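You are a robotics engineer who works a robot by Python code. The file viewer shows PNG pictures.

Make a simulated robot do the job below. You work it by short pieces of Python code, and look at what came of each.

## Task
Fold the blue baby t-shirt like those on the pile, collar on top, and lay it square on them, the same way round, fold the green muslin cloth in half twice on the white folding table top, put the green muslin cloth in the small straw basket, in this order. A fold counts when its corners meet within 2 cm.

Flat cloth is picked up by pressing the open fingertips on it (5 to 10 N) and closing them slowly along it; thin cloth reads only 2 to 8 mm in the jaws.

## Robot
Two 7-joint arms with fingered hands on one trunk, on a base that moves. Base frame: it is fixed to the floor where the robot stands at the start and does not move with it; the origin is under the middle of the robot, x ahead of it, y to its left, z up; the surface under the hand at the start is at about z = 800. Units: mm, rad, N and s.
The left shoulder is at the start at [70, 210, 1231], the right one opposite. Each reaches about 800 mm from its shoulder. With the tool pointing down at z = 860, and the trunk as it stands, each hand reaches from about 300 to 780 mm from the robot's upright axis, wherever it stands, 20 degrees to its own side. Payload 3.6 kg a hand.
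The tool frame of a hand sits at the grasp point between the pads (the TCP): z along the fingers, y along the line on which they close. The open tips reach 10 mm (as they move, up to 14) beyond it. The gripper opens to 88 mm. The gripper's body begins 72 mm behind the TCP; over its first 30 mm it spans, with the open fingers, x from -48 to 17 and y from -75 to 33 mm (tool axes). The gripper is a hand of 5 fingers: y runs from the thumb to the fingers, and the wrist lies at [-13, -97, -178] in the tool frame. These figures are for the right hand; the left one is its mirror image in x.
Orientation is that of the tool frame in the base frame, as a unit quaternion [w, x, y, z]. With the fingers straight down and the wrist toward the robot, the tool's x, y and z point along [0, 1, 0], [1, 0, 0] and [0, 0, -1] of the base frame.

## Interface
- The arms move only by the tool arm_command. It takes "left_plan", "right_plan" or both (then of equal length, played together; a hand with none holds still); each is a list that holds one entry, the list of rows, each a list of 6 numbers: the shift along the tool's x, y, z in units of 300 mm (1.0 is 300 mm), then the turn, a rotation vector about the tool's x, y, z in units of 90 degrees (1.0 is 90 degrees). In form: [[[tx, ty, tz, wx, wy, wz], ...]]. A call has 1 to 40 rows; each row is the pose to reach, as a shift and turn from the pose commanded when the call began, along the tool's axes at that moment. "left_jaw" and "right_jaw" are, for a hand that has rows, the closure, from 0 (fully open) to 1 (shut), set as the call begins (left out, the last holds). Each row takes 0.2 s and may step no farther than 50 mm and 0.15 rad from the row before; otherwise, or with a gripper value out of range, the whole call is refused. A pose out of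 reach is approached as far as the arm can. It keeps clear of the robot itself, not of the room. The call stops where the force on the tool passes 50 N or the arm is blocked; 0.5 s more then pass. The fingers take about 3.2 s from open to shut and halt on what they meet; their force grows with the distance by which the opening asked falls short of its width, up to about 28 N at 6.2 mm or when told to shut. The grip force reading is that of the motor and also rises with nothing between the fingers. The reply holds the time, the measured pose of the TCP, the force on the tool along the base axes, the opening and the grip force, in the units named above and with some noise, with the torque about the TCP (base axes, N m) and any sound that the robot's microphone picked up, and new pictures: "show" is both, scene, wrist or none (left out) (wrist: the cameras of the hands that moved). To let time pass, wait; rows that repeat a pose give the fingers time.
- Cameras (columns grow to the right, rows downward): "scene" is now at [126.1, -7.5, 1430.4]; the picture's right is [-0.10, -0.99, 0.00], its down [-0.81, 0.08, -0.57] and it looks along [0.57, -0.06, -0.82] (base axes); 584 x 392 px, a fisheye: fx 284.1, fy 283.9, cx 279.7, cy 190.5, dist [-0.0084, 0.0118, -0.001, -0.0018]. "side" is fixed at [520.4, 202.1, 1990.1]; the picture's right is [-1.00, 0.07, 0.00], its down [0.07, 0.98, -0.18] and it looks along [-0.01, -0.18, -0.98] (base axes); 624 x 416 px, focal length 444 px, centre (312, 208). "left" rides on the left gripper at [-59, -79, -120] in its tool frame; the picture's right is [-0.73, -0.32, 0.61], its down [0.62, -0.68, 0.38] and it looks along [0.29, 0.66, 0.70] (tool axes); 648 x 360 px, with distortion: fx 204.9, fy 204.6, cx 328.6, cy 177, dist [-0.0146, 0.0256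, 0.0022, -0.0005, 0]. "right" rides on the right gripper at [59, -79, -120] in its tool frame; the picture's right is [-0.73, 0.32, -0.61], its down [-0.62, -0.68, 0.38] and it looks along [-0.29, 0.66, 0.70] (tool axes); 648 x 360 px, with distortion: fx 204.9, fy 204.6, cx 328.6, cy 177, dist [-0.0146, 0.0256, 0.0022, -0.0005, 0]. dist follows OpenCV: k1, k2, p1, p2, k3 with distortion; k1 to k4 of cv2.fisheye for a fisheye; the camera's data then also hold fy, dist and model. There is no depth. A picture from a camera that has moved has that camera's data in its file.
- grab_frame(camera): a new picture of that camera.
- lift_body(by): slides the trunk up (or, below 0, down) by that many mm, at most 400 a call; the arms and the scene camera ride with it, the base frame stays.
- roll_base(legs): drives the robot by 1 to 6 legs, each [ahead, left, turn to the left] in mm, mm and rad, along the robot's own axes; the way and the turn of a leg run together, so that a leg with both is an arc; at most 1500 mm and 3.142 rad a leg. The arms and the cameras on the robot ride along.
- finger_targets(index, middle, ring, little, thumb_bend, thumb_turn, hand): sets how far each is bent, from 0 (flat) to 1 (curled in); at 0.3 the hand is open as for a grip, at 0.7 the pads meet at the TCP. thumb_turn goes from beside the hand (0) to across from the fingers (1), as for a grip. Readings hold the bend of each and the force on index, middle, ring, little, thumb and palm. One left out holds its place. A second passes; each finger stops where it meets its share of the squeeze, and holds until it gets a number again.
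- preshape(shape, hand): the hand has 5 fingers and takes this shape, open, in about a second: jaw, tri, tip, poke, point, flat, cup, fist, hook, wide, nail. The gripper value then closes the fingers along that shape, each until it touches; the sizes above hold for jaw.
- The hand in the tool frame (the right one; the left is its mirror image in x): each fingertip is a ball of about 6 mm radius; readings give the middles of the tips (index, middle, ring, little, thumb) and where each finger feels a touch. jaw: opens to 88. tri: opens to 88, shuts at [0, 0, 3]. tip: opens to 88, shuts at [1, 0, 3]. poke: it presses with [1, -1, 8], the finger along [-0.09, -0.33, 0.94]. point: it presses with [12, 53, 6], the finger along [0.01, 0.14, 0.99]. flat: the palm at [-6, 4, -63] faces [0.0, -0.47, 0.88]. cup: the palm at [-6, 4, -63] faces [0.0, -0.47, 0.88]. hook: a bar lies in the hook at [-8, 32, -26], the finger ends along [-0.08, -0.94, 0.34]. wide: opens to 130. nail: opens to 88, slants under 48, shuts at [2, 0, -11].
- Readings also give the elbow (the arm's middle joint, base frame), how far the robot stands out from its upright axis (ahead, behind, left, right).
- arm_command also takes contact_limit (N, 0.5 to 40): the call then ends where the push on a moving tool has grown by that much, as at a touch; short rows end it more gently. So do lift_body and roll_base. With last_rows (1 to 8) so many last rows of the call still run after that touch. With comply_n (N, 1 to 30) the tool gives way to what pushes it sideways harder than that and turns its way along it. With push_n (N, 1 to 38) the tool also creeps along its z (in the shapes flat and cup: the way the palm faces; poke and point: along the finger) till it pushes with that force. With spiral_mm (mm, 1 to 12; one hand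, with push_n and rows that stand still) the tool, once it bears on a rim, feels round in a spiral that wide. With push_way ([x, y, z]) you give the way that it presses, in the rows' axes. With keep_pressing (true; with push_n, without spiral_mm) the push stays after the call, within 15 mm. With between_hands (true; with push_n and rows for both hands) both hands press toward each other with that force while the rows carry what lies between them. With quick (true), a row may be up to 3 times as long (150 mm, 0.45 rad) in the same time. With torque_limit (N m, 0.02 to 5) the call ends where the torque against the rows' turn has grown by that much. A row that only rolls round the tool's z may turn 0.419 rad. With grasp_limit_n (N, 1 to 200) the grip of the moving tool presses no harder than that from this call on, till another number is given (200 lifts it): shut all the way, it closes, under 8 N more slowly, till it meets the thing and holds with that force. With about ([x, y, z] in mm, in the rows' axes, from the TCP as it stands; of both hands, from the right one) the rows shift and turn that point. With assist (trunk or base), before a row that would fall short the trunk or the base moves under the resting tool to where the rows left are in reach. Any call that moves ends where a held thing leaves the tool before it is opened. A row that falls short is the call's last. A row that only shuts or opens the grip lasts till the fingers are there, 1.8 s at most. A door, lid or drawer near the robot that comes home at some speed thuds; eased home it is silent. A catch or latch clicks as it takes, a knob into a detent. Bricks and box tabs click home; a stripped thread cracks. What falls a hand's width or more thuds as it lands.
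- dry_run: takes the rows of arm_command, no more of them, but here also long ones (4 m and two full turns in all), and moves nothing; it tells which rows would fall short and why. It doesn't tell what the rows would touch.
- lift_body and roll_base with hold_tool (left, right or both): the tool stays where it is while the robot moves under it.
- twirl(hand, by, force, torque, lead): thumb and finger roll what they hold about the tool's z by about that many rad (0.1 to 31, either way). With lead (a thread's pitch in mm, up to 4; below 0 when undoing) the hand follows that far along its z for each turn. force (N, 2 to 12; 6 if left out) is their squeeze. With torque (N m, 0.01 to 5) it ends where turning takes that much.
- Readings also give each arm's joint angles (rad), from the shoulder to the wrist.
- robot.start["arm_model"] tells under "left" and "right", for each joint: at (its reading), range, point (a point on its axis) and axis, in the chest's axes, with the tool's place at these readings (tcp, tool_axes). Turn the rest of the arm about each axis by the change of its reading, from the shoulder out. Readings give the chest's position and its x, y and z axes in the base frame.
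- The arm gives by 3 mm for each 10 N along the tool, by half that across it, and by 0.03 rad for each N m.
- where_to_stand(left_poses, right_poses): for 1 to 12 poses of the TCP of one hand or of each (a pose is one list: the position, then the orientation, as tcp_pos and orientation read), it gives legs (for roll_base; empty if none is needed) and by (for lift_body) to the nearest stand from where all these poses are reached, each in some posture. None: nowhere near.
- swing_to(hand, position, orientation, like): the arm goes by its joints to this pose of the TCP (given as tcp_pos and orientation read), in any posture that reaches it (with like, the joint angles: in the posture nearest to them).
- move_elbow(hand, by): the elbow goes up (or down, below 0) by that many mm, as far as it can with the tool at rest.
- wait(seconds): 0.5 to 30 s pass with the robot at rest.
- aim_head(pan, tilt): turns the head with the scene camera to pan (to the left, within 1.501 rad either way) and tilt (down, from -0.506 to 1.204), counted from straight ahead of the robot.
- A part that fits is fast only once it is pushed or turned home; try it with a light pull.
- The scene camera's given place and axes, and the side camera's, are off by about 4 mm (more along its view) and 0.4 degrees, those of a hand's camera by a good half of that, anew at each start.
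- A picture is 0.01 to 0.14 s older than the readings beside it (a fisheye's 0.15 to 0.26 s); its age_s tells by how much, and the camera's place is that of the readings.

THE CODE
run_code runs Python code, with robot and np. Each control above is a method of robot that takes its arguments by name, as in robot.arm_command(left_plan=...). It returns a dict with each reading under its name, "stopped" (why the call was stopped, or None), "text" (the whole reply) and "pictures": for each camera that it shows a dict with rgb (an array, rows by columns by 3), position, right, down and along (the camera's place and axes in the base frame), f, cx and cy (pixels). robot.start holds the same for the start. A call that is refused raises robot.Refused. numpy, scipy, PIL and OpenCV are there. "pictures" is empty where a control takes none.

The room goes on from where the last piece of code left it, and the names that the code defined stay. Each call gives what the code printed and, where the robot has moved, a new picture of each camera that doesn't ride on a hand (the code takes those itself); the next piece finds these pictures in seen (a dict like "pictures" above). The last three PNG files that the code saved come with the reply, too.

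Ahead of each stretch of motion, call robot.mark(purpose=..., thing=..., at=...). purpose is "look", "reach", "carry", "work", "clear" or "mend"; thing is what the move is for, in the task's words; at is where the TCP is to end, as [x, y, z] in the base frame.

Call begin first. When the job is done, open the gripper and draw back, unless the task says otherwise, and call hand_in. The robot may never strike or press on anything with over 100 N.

Request:
begin()

```text
The code runs in /workdir/runs/start0.
clock: 0.0
left_tcp_pos: [469.1, 227.3, 995.8]
left_orientation: [-0.001, 0.707, 0.707, -0.001]
left_force: [0.0, 0.0, 0.0]
left_wrist_torque: [0.0, 0.0, 0.0]
left_width: 87.7
left_gripper_force: 0.1
left_shape: jaw
left_bend: [0.3, 0.3, 0.3, 0.3, 0.3, 0.97]
left_finger forces: [0.0, 0.0, 0.0, 0.0, 0.0, 0.0]
left_fingertips: [[-4.7, 48.9, 1.7], [9.7, 49.9, 2.9], [22.7, 50.1, -0.3], [35.7, 48.3, -15.7], [0.3, -50.2, 0.8]]
left_joint angles: [-0.84, 2.274, 0.468, 2.267, 0.782, -0.803, 1.7]
left_elbow: [242.0, 436.0, 1351.0]
right_tcp_pos: [459.8, -199.1, 1096.3]
right_orientation: [0.0, 0.707, 0.707, 0.0]
right_force: [0.0, 0.0, 0.0]
right_wrist_torque: [0.0, 0.0, 0.0]
right_width: 87.7
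right_gripper_force: 0.0
right_shape: jaw
right_bend: [0.3, 0.3, 0.3, 0.3, 0.3, 0.97]
right_finger forces: [0.0, 0.1, 0.0, 0.0, 0.1, 0.0]
right_fingertips: [[4.6, 49.5, 2.1], [-9.0, 49.8, 2.3], [-22.7, 49.8, 0.1], [-35.2, 48.6, -15.5], [0.3, -50.1, 1.1]]
right_joint angles: [2.197, 1.052, -2.107, 2.318, 1.164, -1.182, 1.351]
right_elbow: [220.0, -464.0, 1321.0]
trunk travel left (down, up): [-767.0, 173.0]
robot x, y, heading: [-2.5, 2.0, -0.002]
stands out: [530.0, 270.0, 510.0, 530.0]
chest position: [3.0, -0.0, 1231.1]
chest axes: [[1.0, 0.0, -0.0024], [0.0, 1.0, 0.0], [0.0024, 0.0, 1.0]]
head pan, tilt: [-0.103, 0.956]
at 0 s; pictures: scene, side
```

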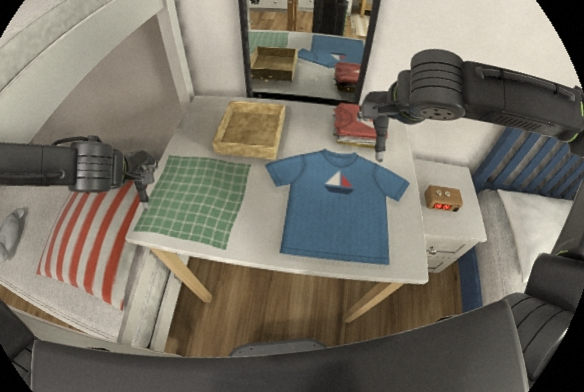

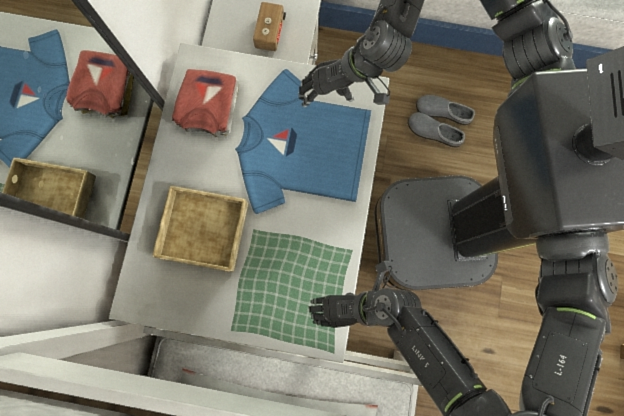

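```python
import numpy as np, cv2
from PIL import Image
print(robot.start.keys())
for k,v in robot.start['pictures'].items():
    print(k,{a:b for a,b in v.items() if a!='rgb'})
print(robot.start['arm_model'])
def up(p,name,box=None,s=3):
    im=Image.fromarray(p['rgb'] if isinstance(p,dict) else p)
    if box: im=im.crop(box)
    im=im.resize((im.width*s,im.height*s),Image.BICUBIC); im.save(name)
P=robot.start['pictures']
up(P['side'],'a.png',(140,30,400,230),5)
up(P['scene'],'b.png',(240,80,450,290),5)
r=robot.grab_frame(camera='right'); print(r.keys()); 
up(r['pictures']['right'],'c.png',None,2)
```

```text
dict_keys(['stopped', 'text', 'clock', 'left_tcp_pos', 'left_orientation', 'left_force', 'left_wrist_torque', 'left_width', 'left_gripper_force', 'left_shape', 'left_bend', 'left_finger forces', 'left_fingertips', 'left_joint angles', 'left_elbow', 'right_tcp_pos', 'right_orientation', 'right_force', 'right_wrist_torque', 'right_width', 'right_gripper_force', 'right_shape', 'right_bend', 'right_finger forces', 'right_fingertips', 'right_joint angles', 'right_elbow', 'trunk travel left (down, up)', 'robot x, y, heading', 'stands out', 'chest position', 'chest axes', 'head pan, tilt', 'pictures', 'arm_model'])
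scene {'position': array([ 126.1,   -7.5, 1430.4]), 'right': array([-1.031e-01, -9.947e-01,  2.000e-04]), 'down': array([-0.8144,  0.0843, -0.5741]), 'along': array([ 0.5711, -0.0594, -0.8188]), 'f': 284.1, 'cx': 279.7, 'cy': 190.5, 'fy': 283.9, 'dist': array([-0.0084,  0.0118, -0.001 , -0.0018]), 'model': 'fisheye', 'age_s': 0.16}
right {'position': array([ 381.1, -139.6, 1215.9]), 'right': array([ 0.3209, -0.7265,  0.6077]), 'down': array([-0.6824, -0.6223, -0.3836]), 'along': array([ 0.6568, -0.2916, -0.6954]), 'f': 204.9, 'cx': 328.6, 'cy': 177.0, 'fy': 204.6, 'dist': array([-0.0146,  0.0256,  0.0022, -0.0005,  0.    ]), 'model': 'radial', 'age_s': 0.053}
left {'position': array([ 389.8,  167.8, 1116.6]), 'right': array([-0.3241, -0.7258, -0.6068]), 'down': array([-0.6806,  0.6244, -0.3834]), 'along': array([ 0.6571,  0.2887, -0.6963]), 'f': 204.9, 'cx': 328.6, 'cy': 177.0, 'fy': 204.6, 'dist': array([-0.0146,  0.0256,  0.0022, -0.0005,  0.    ]), 'model': 'radial', 'age_s': 0.027}
side {'position': array([ 520.4,  202.1, 1990.1]), 'right': array([-0.9975,  0.0707,  0.    ]), 'down': array([ 0.0695,  0.9803, -0.1849]), 'along': array([-0.0131, -0.1845, -0.9827]), 'f': 444.0, 'cx': 312.0, 'cy': 208.0, 'age_s': 0.043}
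{'left': {'at': [-0.83933, 2.27347, 0.4674, 2.26683, 0.78191, -0.80215, 1.69943], 'range': [[-1.15192, 2.96706], [-0.40143, 2.56563], [-2.56563, 2.56563], [0.03491, 2.51327], [-2.86234, 2.86234], [-1.41372, 1.41372], [-3.00197, 3.00197]], 'point': [[67.0, 142.4, 0.3], [67.0, 210.3, 0.3], [111.2, 280.6, 40.1], [239.1, 435.9, 120.5], [298.1, 381.1, 65.3], [366.8, 240.0, -55.4], [400.1, 240.0, -99.2]], 'axis': [[0.0, -1.0, 0.0], [0.6697, 0.0, -0.7426], [-0.4799, -0.7631, -0.4328], [-0.2041, 0.577, -0.7909], [-0.347, 0.7128, 0.6096], [-0.7899, 0.1283, -0.5997], [-0.6047, -0.0002, 0.7965]], 'slides': [False, False, False, False, False, False, False], 'tcp': [464.3, 227.4, -232.9], 'tool_axes': [[-0.0001, 1.0, 0.0001], [1.0, 0.0001, 0.0036], [0.0036, 0.0001, -1.0]]}, 'right': {'at': [2.19667, 1.05208, -2.10731, 2.31745, 1.16379, -1.18176, 1.35019], 'range': [[-1.15192, 2.96706], [-0.40143, 2.56563], [-2.56563, 2.56563], [0.03491, 2.51327], [-2.86234, 2.86234], [-1.41372, 1.41372], [-3.00197, 3.00197]], 'point': [[67.0, -142.3, 0.3], [67.0, -210.3, 0.3], [104.0, -290.2, 27.1], [216.4, -464.3, 90.5], [279.3, -390.3, 80.5], [356.8, -211.5, 44.9], [390.1, -211.6, 1.2]], 'axis': [[0.0, -1.0, 0.0], [0.5878, 0.0, -0.809], [0.4011, -0.8684, 0.2914], [-0.1461, 0.2534, 0.9563], [0.3913, 0.9026, -0.1794], [0.7765, -0.2193, 0.5907], [0.6054, -0.0004, -0.796]], 'slides': [False, False, False, False, False, False, False], 'tcp': [454.5, -199.0, -132.5], 'tool_axes': [[0.0007, 1.0, 0.0], [1.0, -0.0007, 0.0044], [0.0044, 0.0, -1.0]]}}
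dict_keys(['stopped', 'text', 'taken', 'pictures'])
at 0 s; pictures: a.png, b.png, c.png
```

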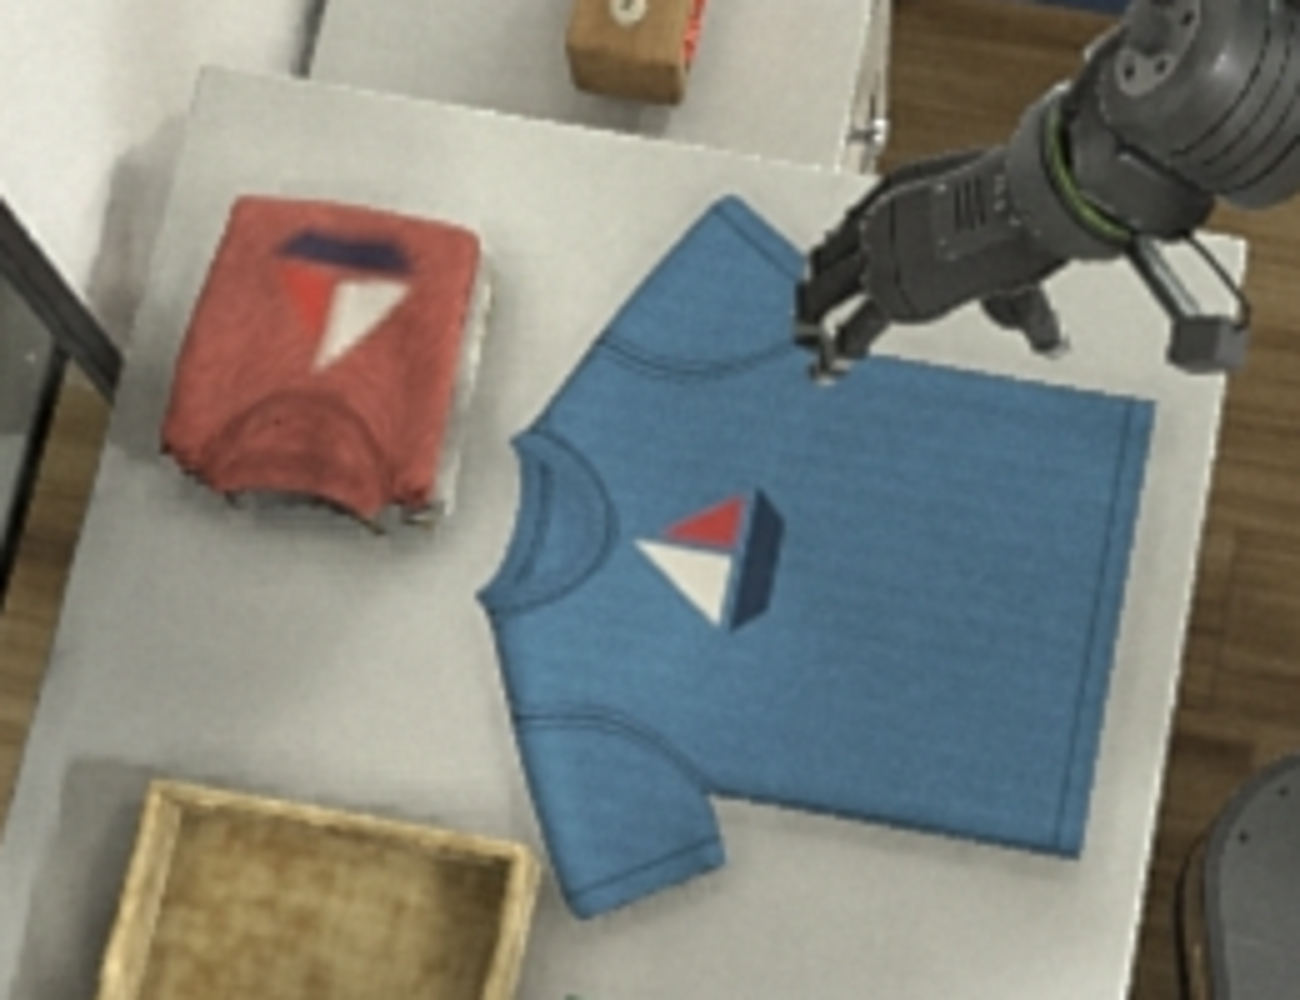

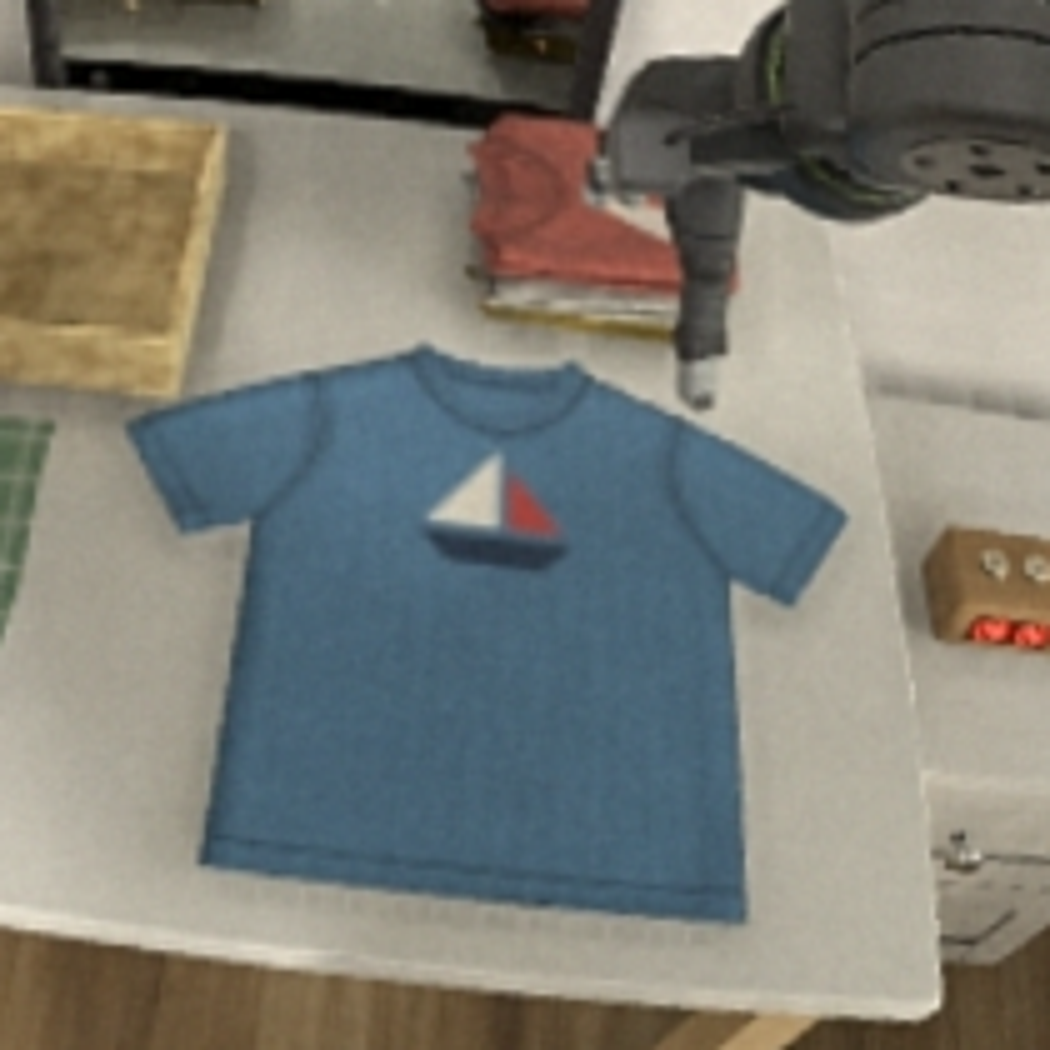

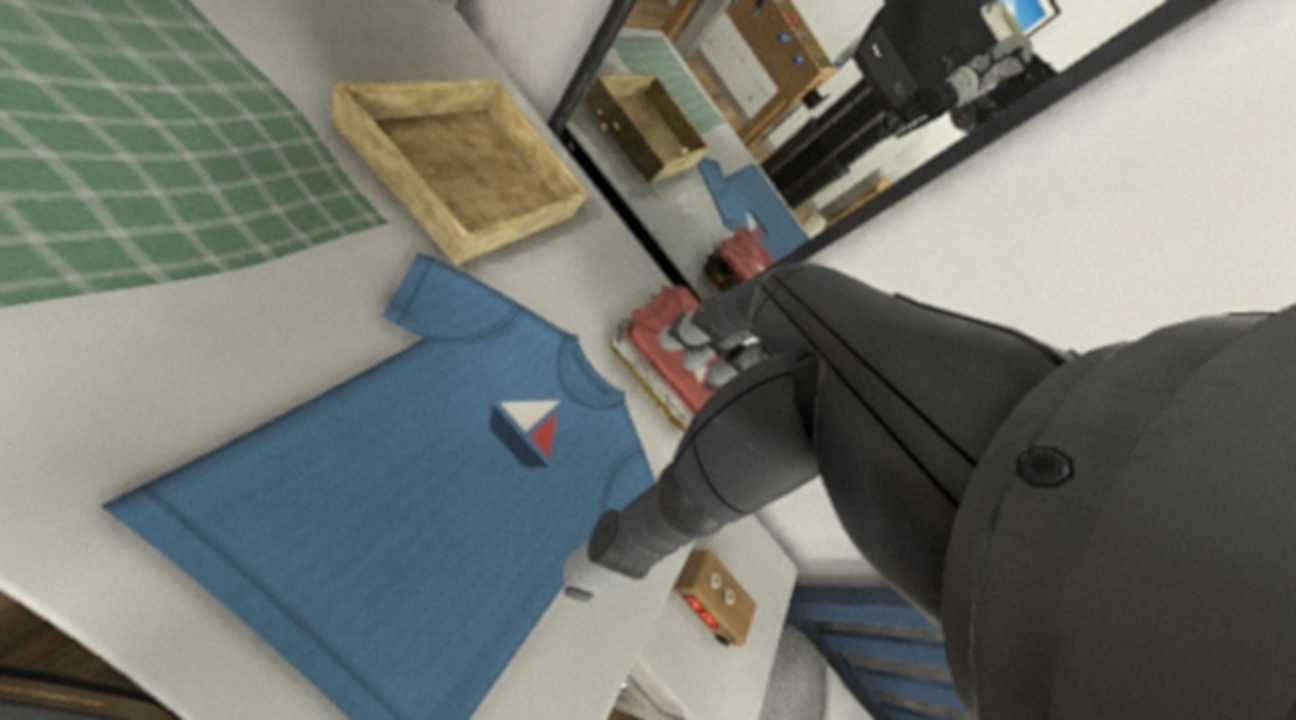

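```python
def ray(p,u,v):
    f=p['f']; fy=p.get('fy',f); 
    K=np.array([[f,0,p['cx']],[0,fy,p['cy']],[0,0,1.]])
    pt=np.array([[[u,v]]],float)
    m=p.get('model')
    if m=='fisheye': x,y=cv2.fisheye.undistortPoints(pt,K,np.array(p['dist'],float))[0,0]
    elif m=='radial': x,y=cv2.undistortPoints(pt,K,np.array(p['dist'],float))[0,0]
    else: x,y=(u-p['cx'])/f,(v-p['cy'])/fy
    d=np.array(p['right'])*x+np.array(p['down'])*y+np.array(p['along'])
    return np.array(p['position'],float),d/np.linalg.norm(d)
def onz(p,u,v,z):
    o,d=ray(p,u,v); return o+d*(z-o[2])/d[2]
def tri(*obs):
    A=np.zeros((3,3));b=np.zeros(3);R=[]
    for p,u,v in obs:
        o,d=ray(p,u,v);M=np.eye(3)-np.outer(d,d);A+=M;b+=M@o;R.append((M,o))
    x=np.linalg.solve(A,b); return x.round(1),[round(float(np.linalg.norm(M@(x-o))),1) for M,o in R]
def proj(p,X):
    X=np.asarray(X,float); sh=X.shape[:-1]; X=X.reshape(-1,3)-p['position']
    c=np.stack([X@p['right'],X@p['down'],X@p['along']],1)
    f=p['f']; fy=p.get('fy',f); m=p.get('model')
    if m=='fisheye':
        r=np.hypot(c[:,0],c[:,1])+1e-9; th=np.arctan2(r,c[:,2]); k=p['dist']
        td=th*(1+k[0]*th**2+k[1]*th**4+k[2]*th**6+k[3]*th**8)
        x=c[:,0]/r*td;y=c[:,1]/r*td
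    else:
        z=np.where(c[:,2]>1,c[:,2],np.nan); x=c[:,0]/z;y=c[:,1]/z
        if m=='radial':
            k1,k2,p1,p2,k3=p['dist'];r2=x*x+y*y;s=1+k1*r2+k2*r2**2+k3*r2**3
            x,y=x*s+2*p1*x*y+p2*(r2+2*x*x),y*s+p1*(r2+2*y*y)+2*p2*x*y
    return np.nan_to_num(np.stack([f*x+p['cx'],fy*y+p['cy']],1),nan=-1e4).reshape(sh+(2,))
def ortho(p,z,name,xr=(250,950),yr=(-450,550),s=1.4,grid=50,pts=None):
    # up = +x, left = +y
    xs=np.arange(xr[1],xr[0],-1/s); ys=np.arange(yr[1],yr[0],-1/s)
    Y,X=np.meshgrid(ys,xs); uv=proj(p,np.stack([X,Y,np.full_like(X,z)],-1)).astype(np.float32)
    im=cv2.remap(np.ascontiguousarray(p['rgb']),uv[...,0],uv[...,1],cv2.INTER_CUBIC)
    if grid:
        ov=im.copy()
        for x in range(int(np.ceil(xr[0]/grid))*grid,xr[1],grid):
            r=int((xr[1]-x)*s); cv2.line(ov,(0,r),(ov.shape[1],r),(255,255,0),1)
        for y in range(int(np.ceil(yr[0]/grid))*grid,yr[1],grid):
            c=int((yr[1]-y)*s); cv2.line(ov,(c,0),(c,ov.shape[0]),(255,255,0),1)
        im=cv2.addWeighted(im,.72,ov,.28,0)
        for x in range(int(np.ceil(xr[0]/grid))*grid,xr[1],grid):
            cv2.putText(im,str(x),(2,int((xr[1]-x)*s)-2),0,.45,(255,0,0),1)
        for y in range(int(np.ceil(yr[0]/grid))*grid,yr[1],grid):
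            cv2.putText(im,str(y),(int((yr[1]-y)*s)+2,12),0,.45,(255,0,0),1)
    if pts is not None:
        for q in pts: cv2.circle(im,(int((yr[1]-q[1])*s),int((xr[1]-q[0])*s)),4,(255,0,255),1)
    if name: Image.fromarray(im).save(name)
    return im
sd=lambda a,b:(P['side'],140+(a+.5)/5-.5,30+(b+.5)/5-.5)
sc=lambda a,b:(P['scene'],240+(a+.5)/5-.5,80+(b+.5)/5-.5)
rt=lambda a,b:(P['right'],(a+.5)/2-.5,(b+.5)/2-.5)
print('hemL',tri(sd(1081,858),sc(199,863),rt(103,507)))
print('hemR',tri(sd(1155,402),sc(747,923)))
print('slvL top',tri(sd(582,920),sc(126,428),rt(420,254)))
print('slvL bot',tri(sd(726,863),sc(183,532),rt(383,318)))
print('slvR top',tri(sd(730,194),sc(849,516)))
print('neckL',tri(sd(477,596),sc(424,343),rt(574,334)))
print('neckR',tri(sd(512,440),sc(574,361),rt(624,391)))
print('sail',tri(sd(635,541),sc(501,451),rt(560,401)))
print('tablecorner',tri(sd(1245,241),sc(942,1008)))
ortho(P['side'],800,'a.png'); ortho(P['scene'],800,'b.png'); up(P['left'],'c.png',None,2)
```

```text
hemL (array([384. , -32.2, 805.6]), [1.5, 1.7, 0.9])
hemR (array([ 318.3, -293.5,  802.4]), [1.7, 1.7])
slvL top (array([657.3, -17.4, 802.9]), [1.3, 2.0, 0.9])
slvL bot (array([576.8, -43.1, 804.6]), [1.4, 2.3, 1.9])
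slvR top (array([ 551.4, -437.1,  803.4]), [1.2, 1.2])
neckL (array([ 705.5, -201.9,  804.1]), [1.9, 3.4, 4.9])
neckR (array([ 683.2, -294. ,  804. ]), [0.4, 2.5, 2.5])
sail (array([ 616.6, -229.9,  804.3]), [1.0, 3.1, 2.4])
tablecorner (array([ 255.7, -390.5,  796.8]), [1.6, 1.6])
at 0 s; pictures: a.png, b.png, c.png
```

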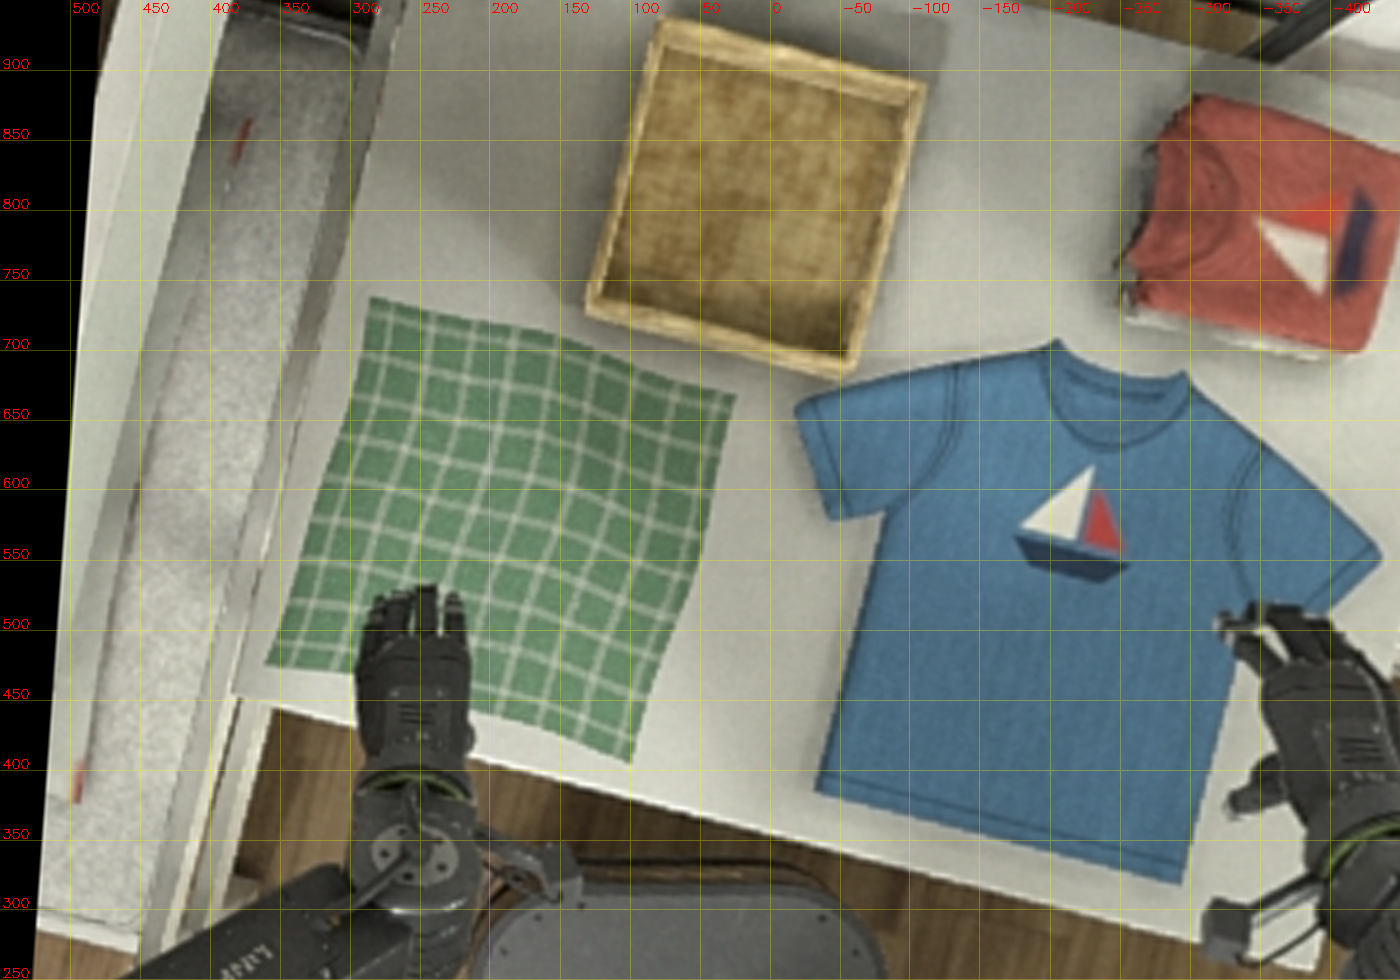

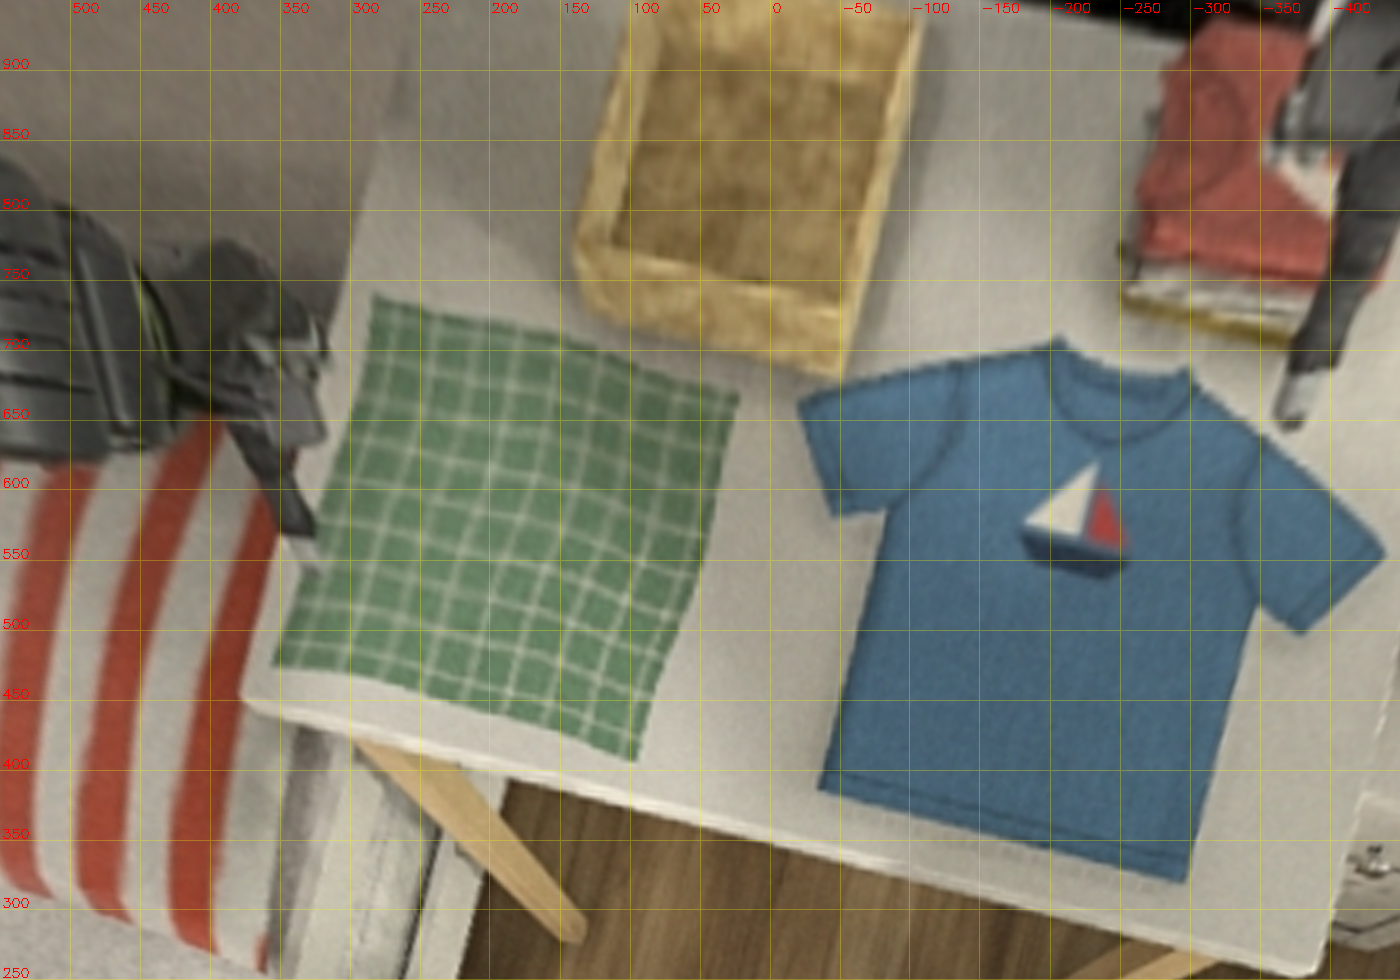

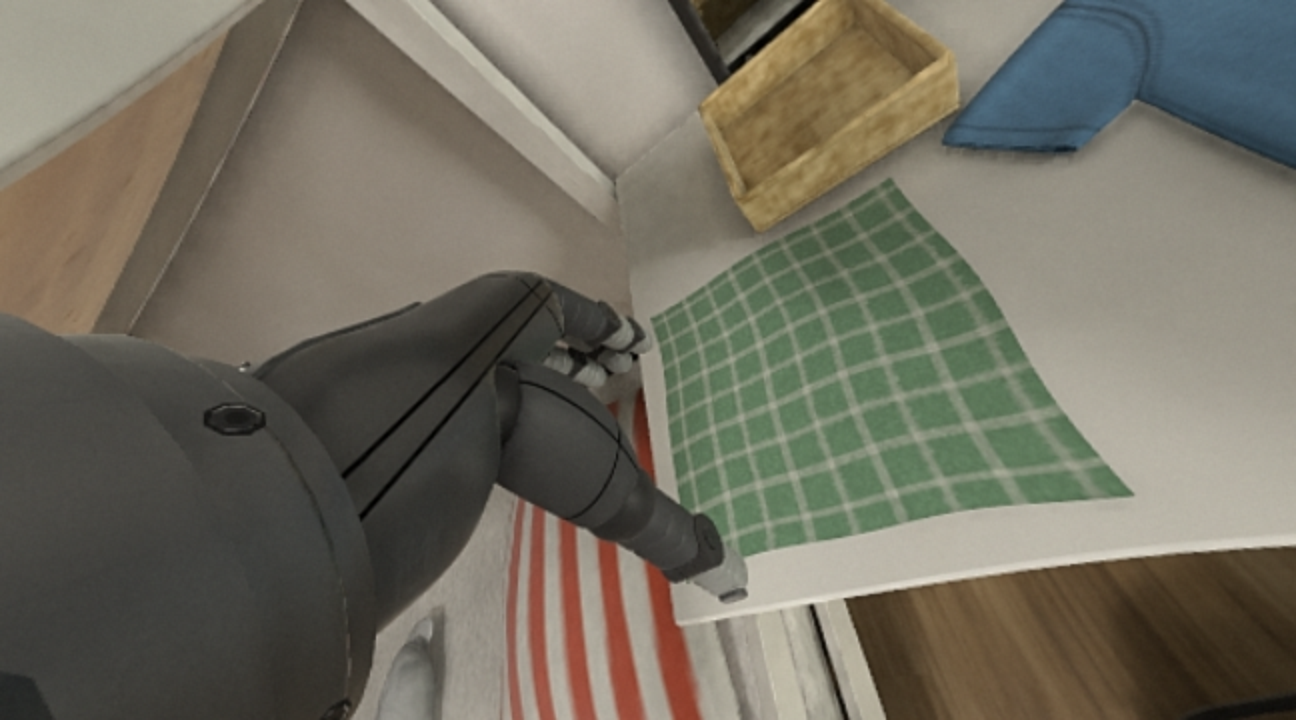

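```python
def grab(cam,n=1):
    ps=[robot.grab_frame(camera=cam)['pictures'][cam] for _ in range(n)]
    p=dict(ps[-1]); p['rgb']=np.mean([q['rgb'].astype(float) for q in ps],0).round().astype(np.uint8); return p
A={c:grab(c,6) for c in ['side','scene','right','left']}
up(A['side'],'a.png',(160,55,260,155),10)
up(A['scene'],'b.png',(320,90,400,160),12)
up(A['right'],'c.png',(290,100,400,230),9)
```

```text
at 0 s; pictures: a.png, b.png, c.png
```

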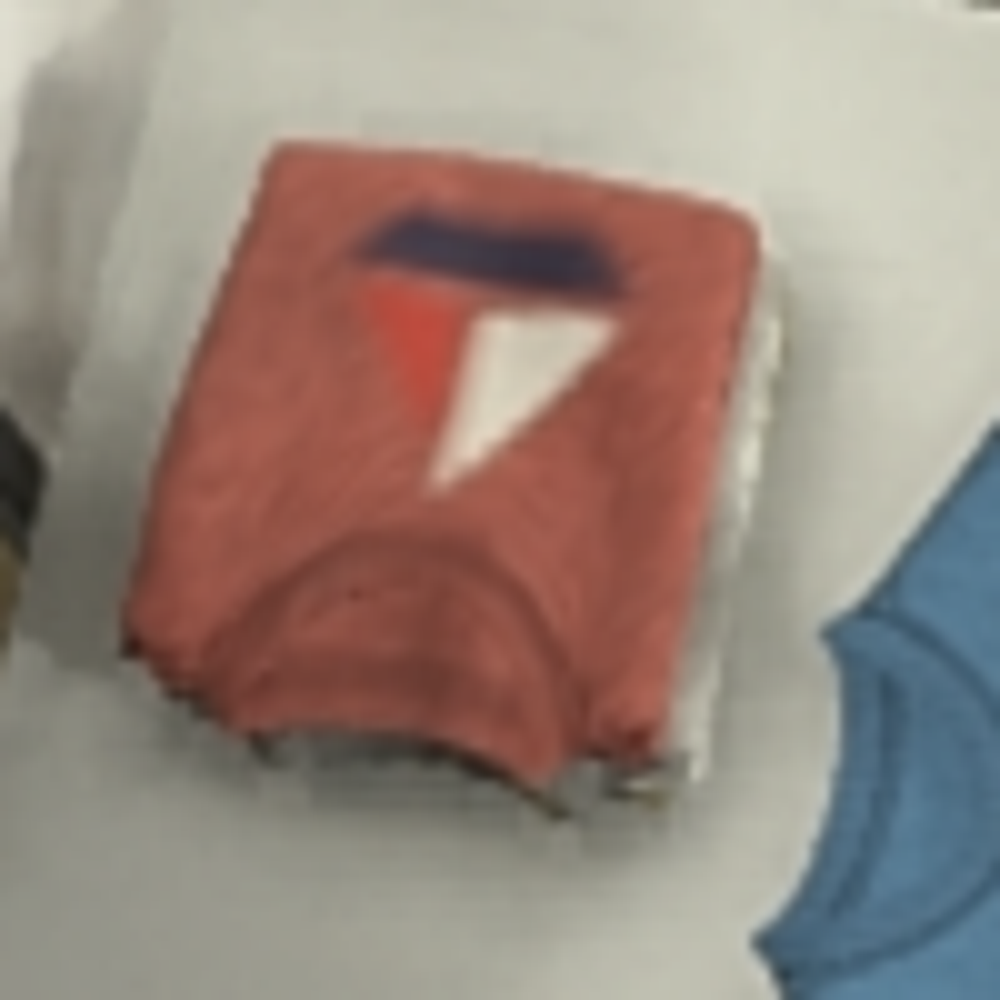

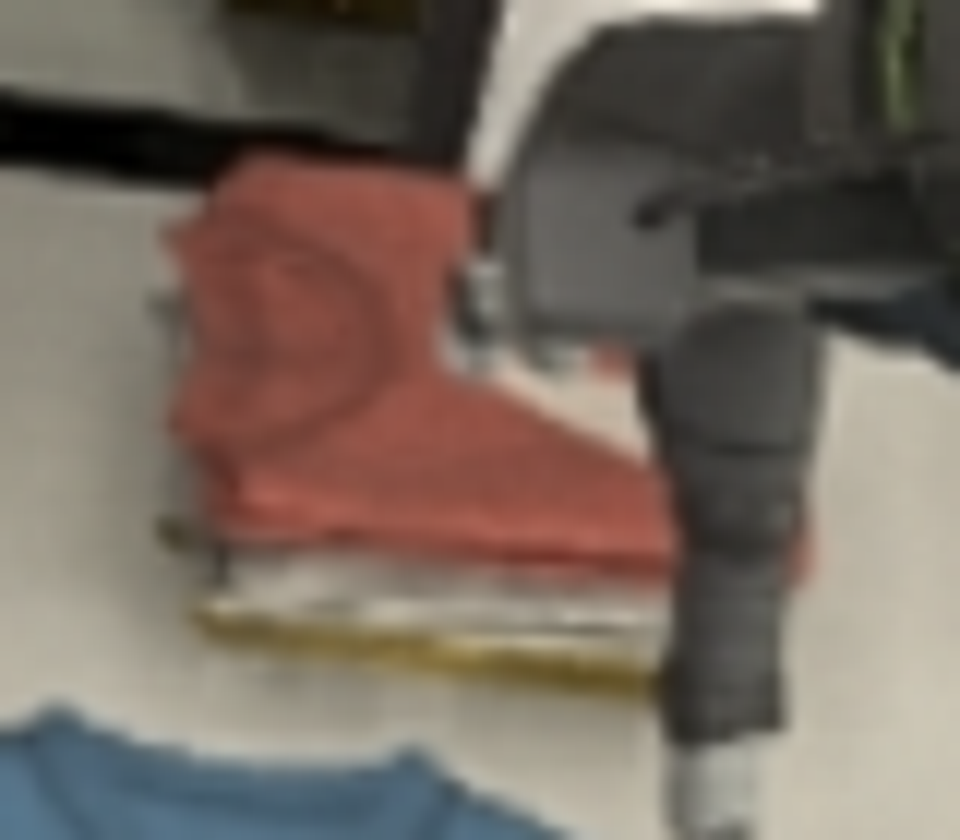

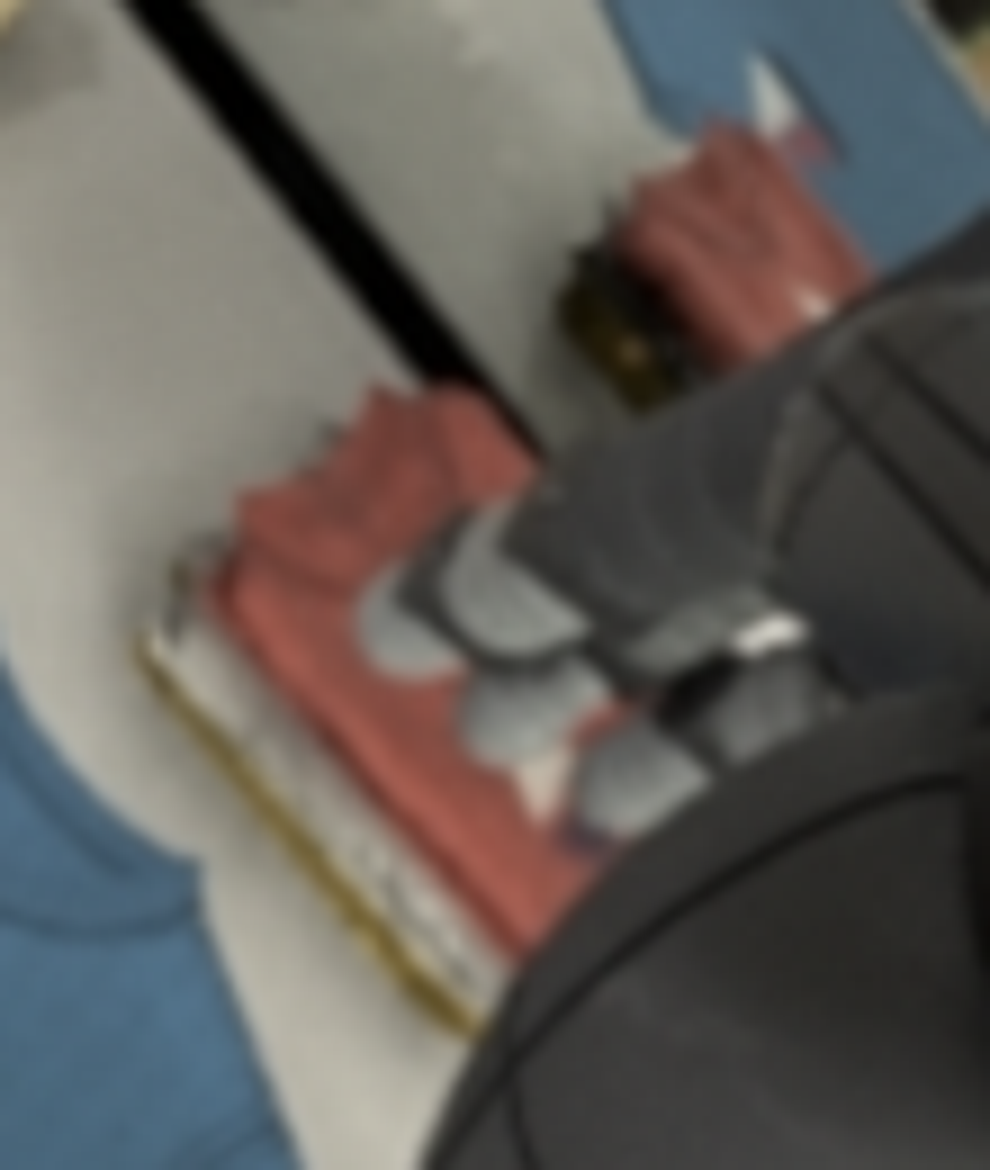

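```python
def px(p,box,s): return lambda a,b:(p,box[0]+(a+.5)/s-.5,box[1]+(b+.5)/s-.5)
sd=px(A['side'],(160,55),10); sc=px(A['scene'],(320,90),12); rt=px(A['right'],(290,100),9)
print('neck near',tri(sd(545,795),sc(170,425),rt(240,500)))
print('neck far',tri(sd(240,735),sc(165,238),rt(378,388)))
print('sail tip',tri(sd(428,500),sc(440,345)))
print('neck low',tri(sd(400,540),sc(390,340)))
O=np.array([351,-163.]); ang=np.arctan2(-0.244,0.970); U=np.array([np.cos(ang),np.sin(ang)]); V=np.array([-U[1],U[0]])
uv=lambda X:np.array([(np.array(X)[:2]-O)@U,(np.array(X)[:2]-O)@V]).round(1)
xy=lambda u,v:O+u*U+v*V
for n,q in dict(a=(275,143),b=(762,212),c=(655,755),d=(122,640),n1=(545,795),n2=(240,735)).items():
    X=onz(*sd(*q),852); print(n,X.round(),uv(X))
print(np.degrees(ang))
up(A['side'],'a.png',None,2); up(A['scene'],'b.png',None,2)
```

```text
neck near (array([ 753.6, -235.1,  854.2]), [3.3, 4.1, 0.8])
neck far (array([ 835.8, -256.3,  851.1]), [0.7, 1.6, 1.0])
sail tip (array([ 782.8, -319.9,  854.4]), [1.6, 1.6])
neck low (array([ 792. , -310.3,  848.8]), [0.7, 0.7])
a [ 823. -428.  852.] [ 522.2 -141.4]
b [ 689. -397.  852.] [ 385.1 -144.8]
c [ 724. -242.  852.] [381.   14.8]
d [ 867. -285.  852.] [530.1   8. ]
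n1 [ 754. -232.  852.] [407.7  31.1]
n2 [ 836. -255.  852.] [492.5  28.8]
-14.119602933134908
at 0 s; pictures: a.png, b.png
```

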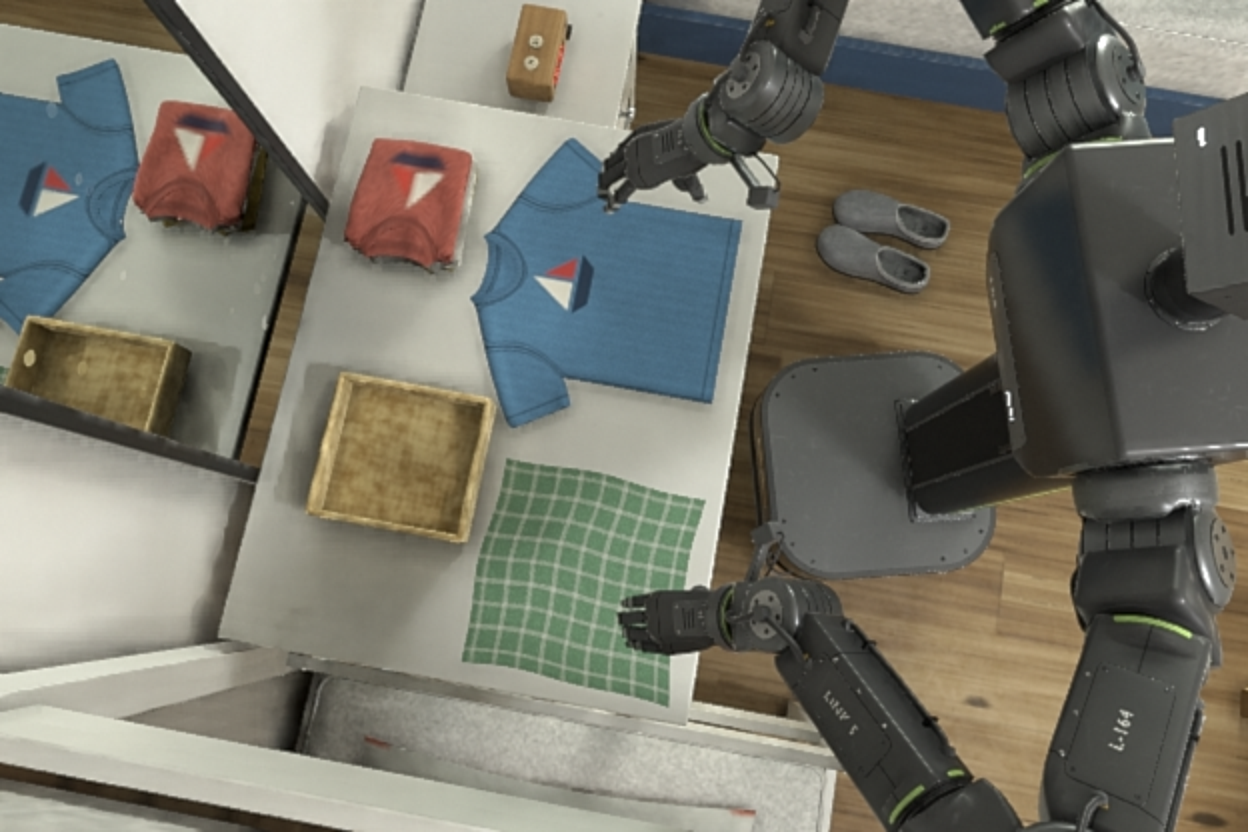

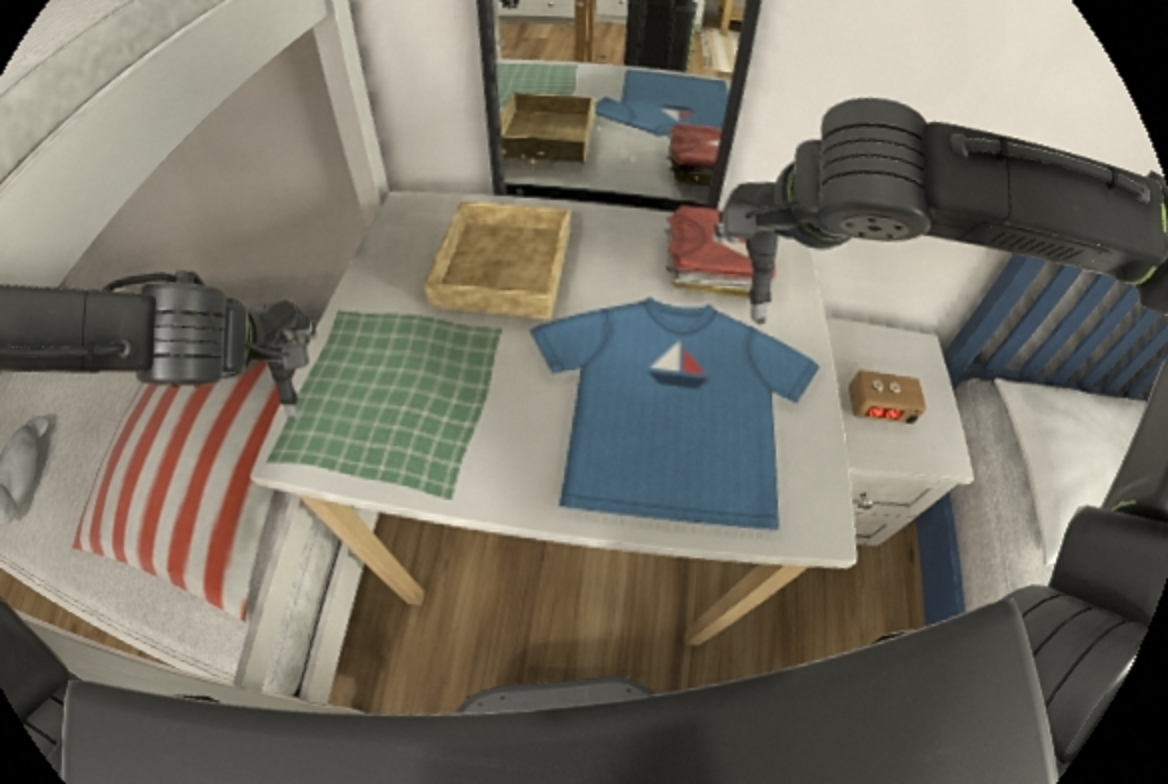

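```python
up(A['side'],'a.png',(0,290,624,416),2)
up(A['side'],'b.png',(320,330,520,416),6)
up(A['scene'],'c.png',(0,220,220,392),5)
```

```text
at 0 s; pictures: a.png, b.png, c.png
```

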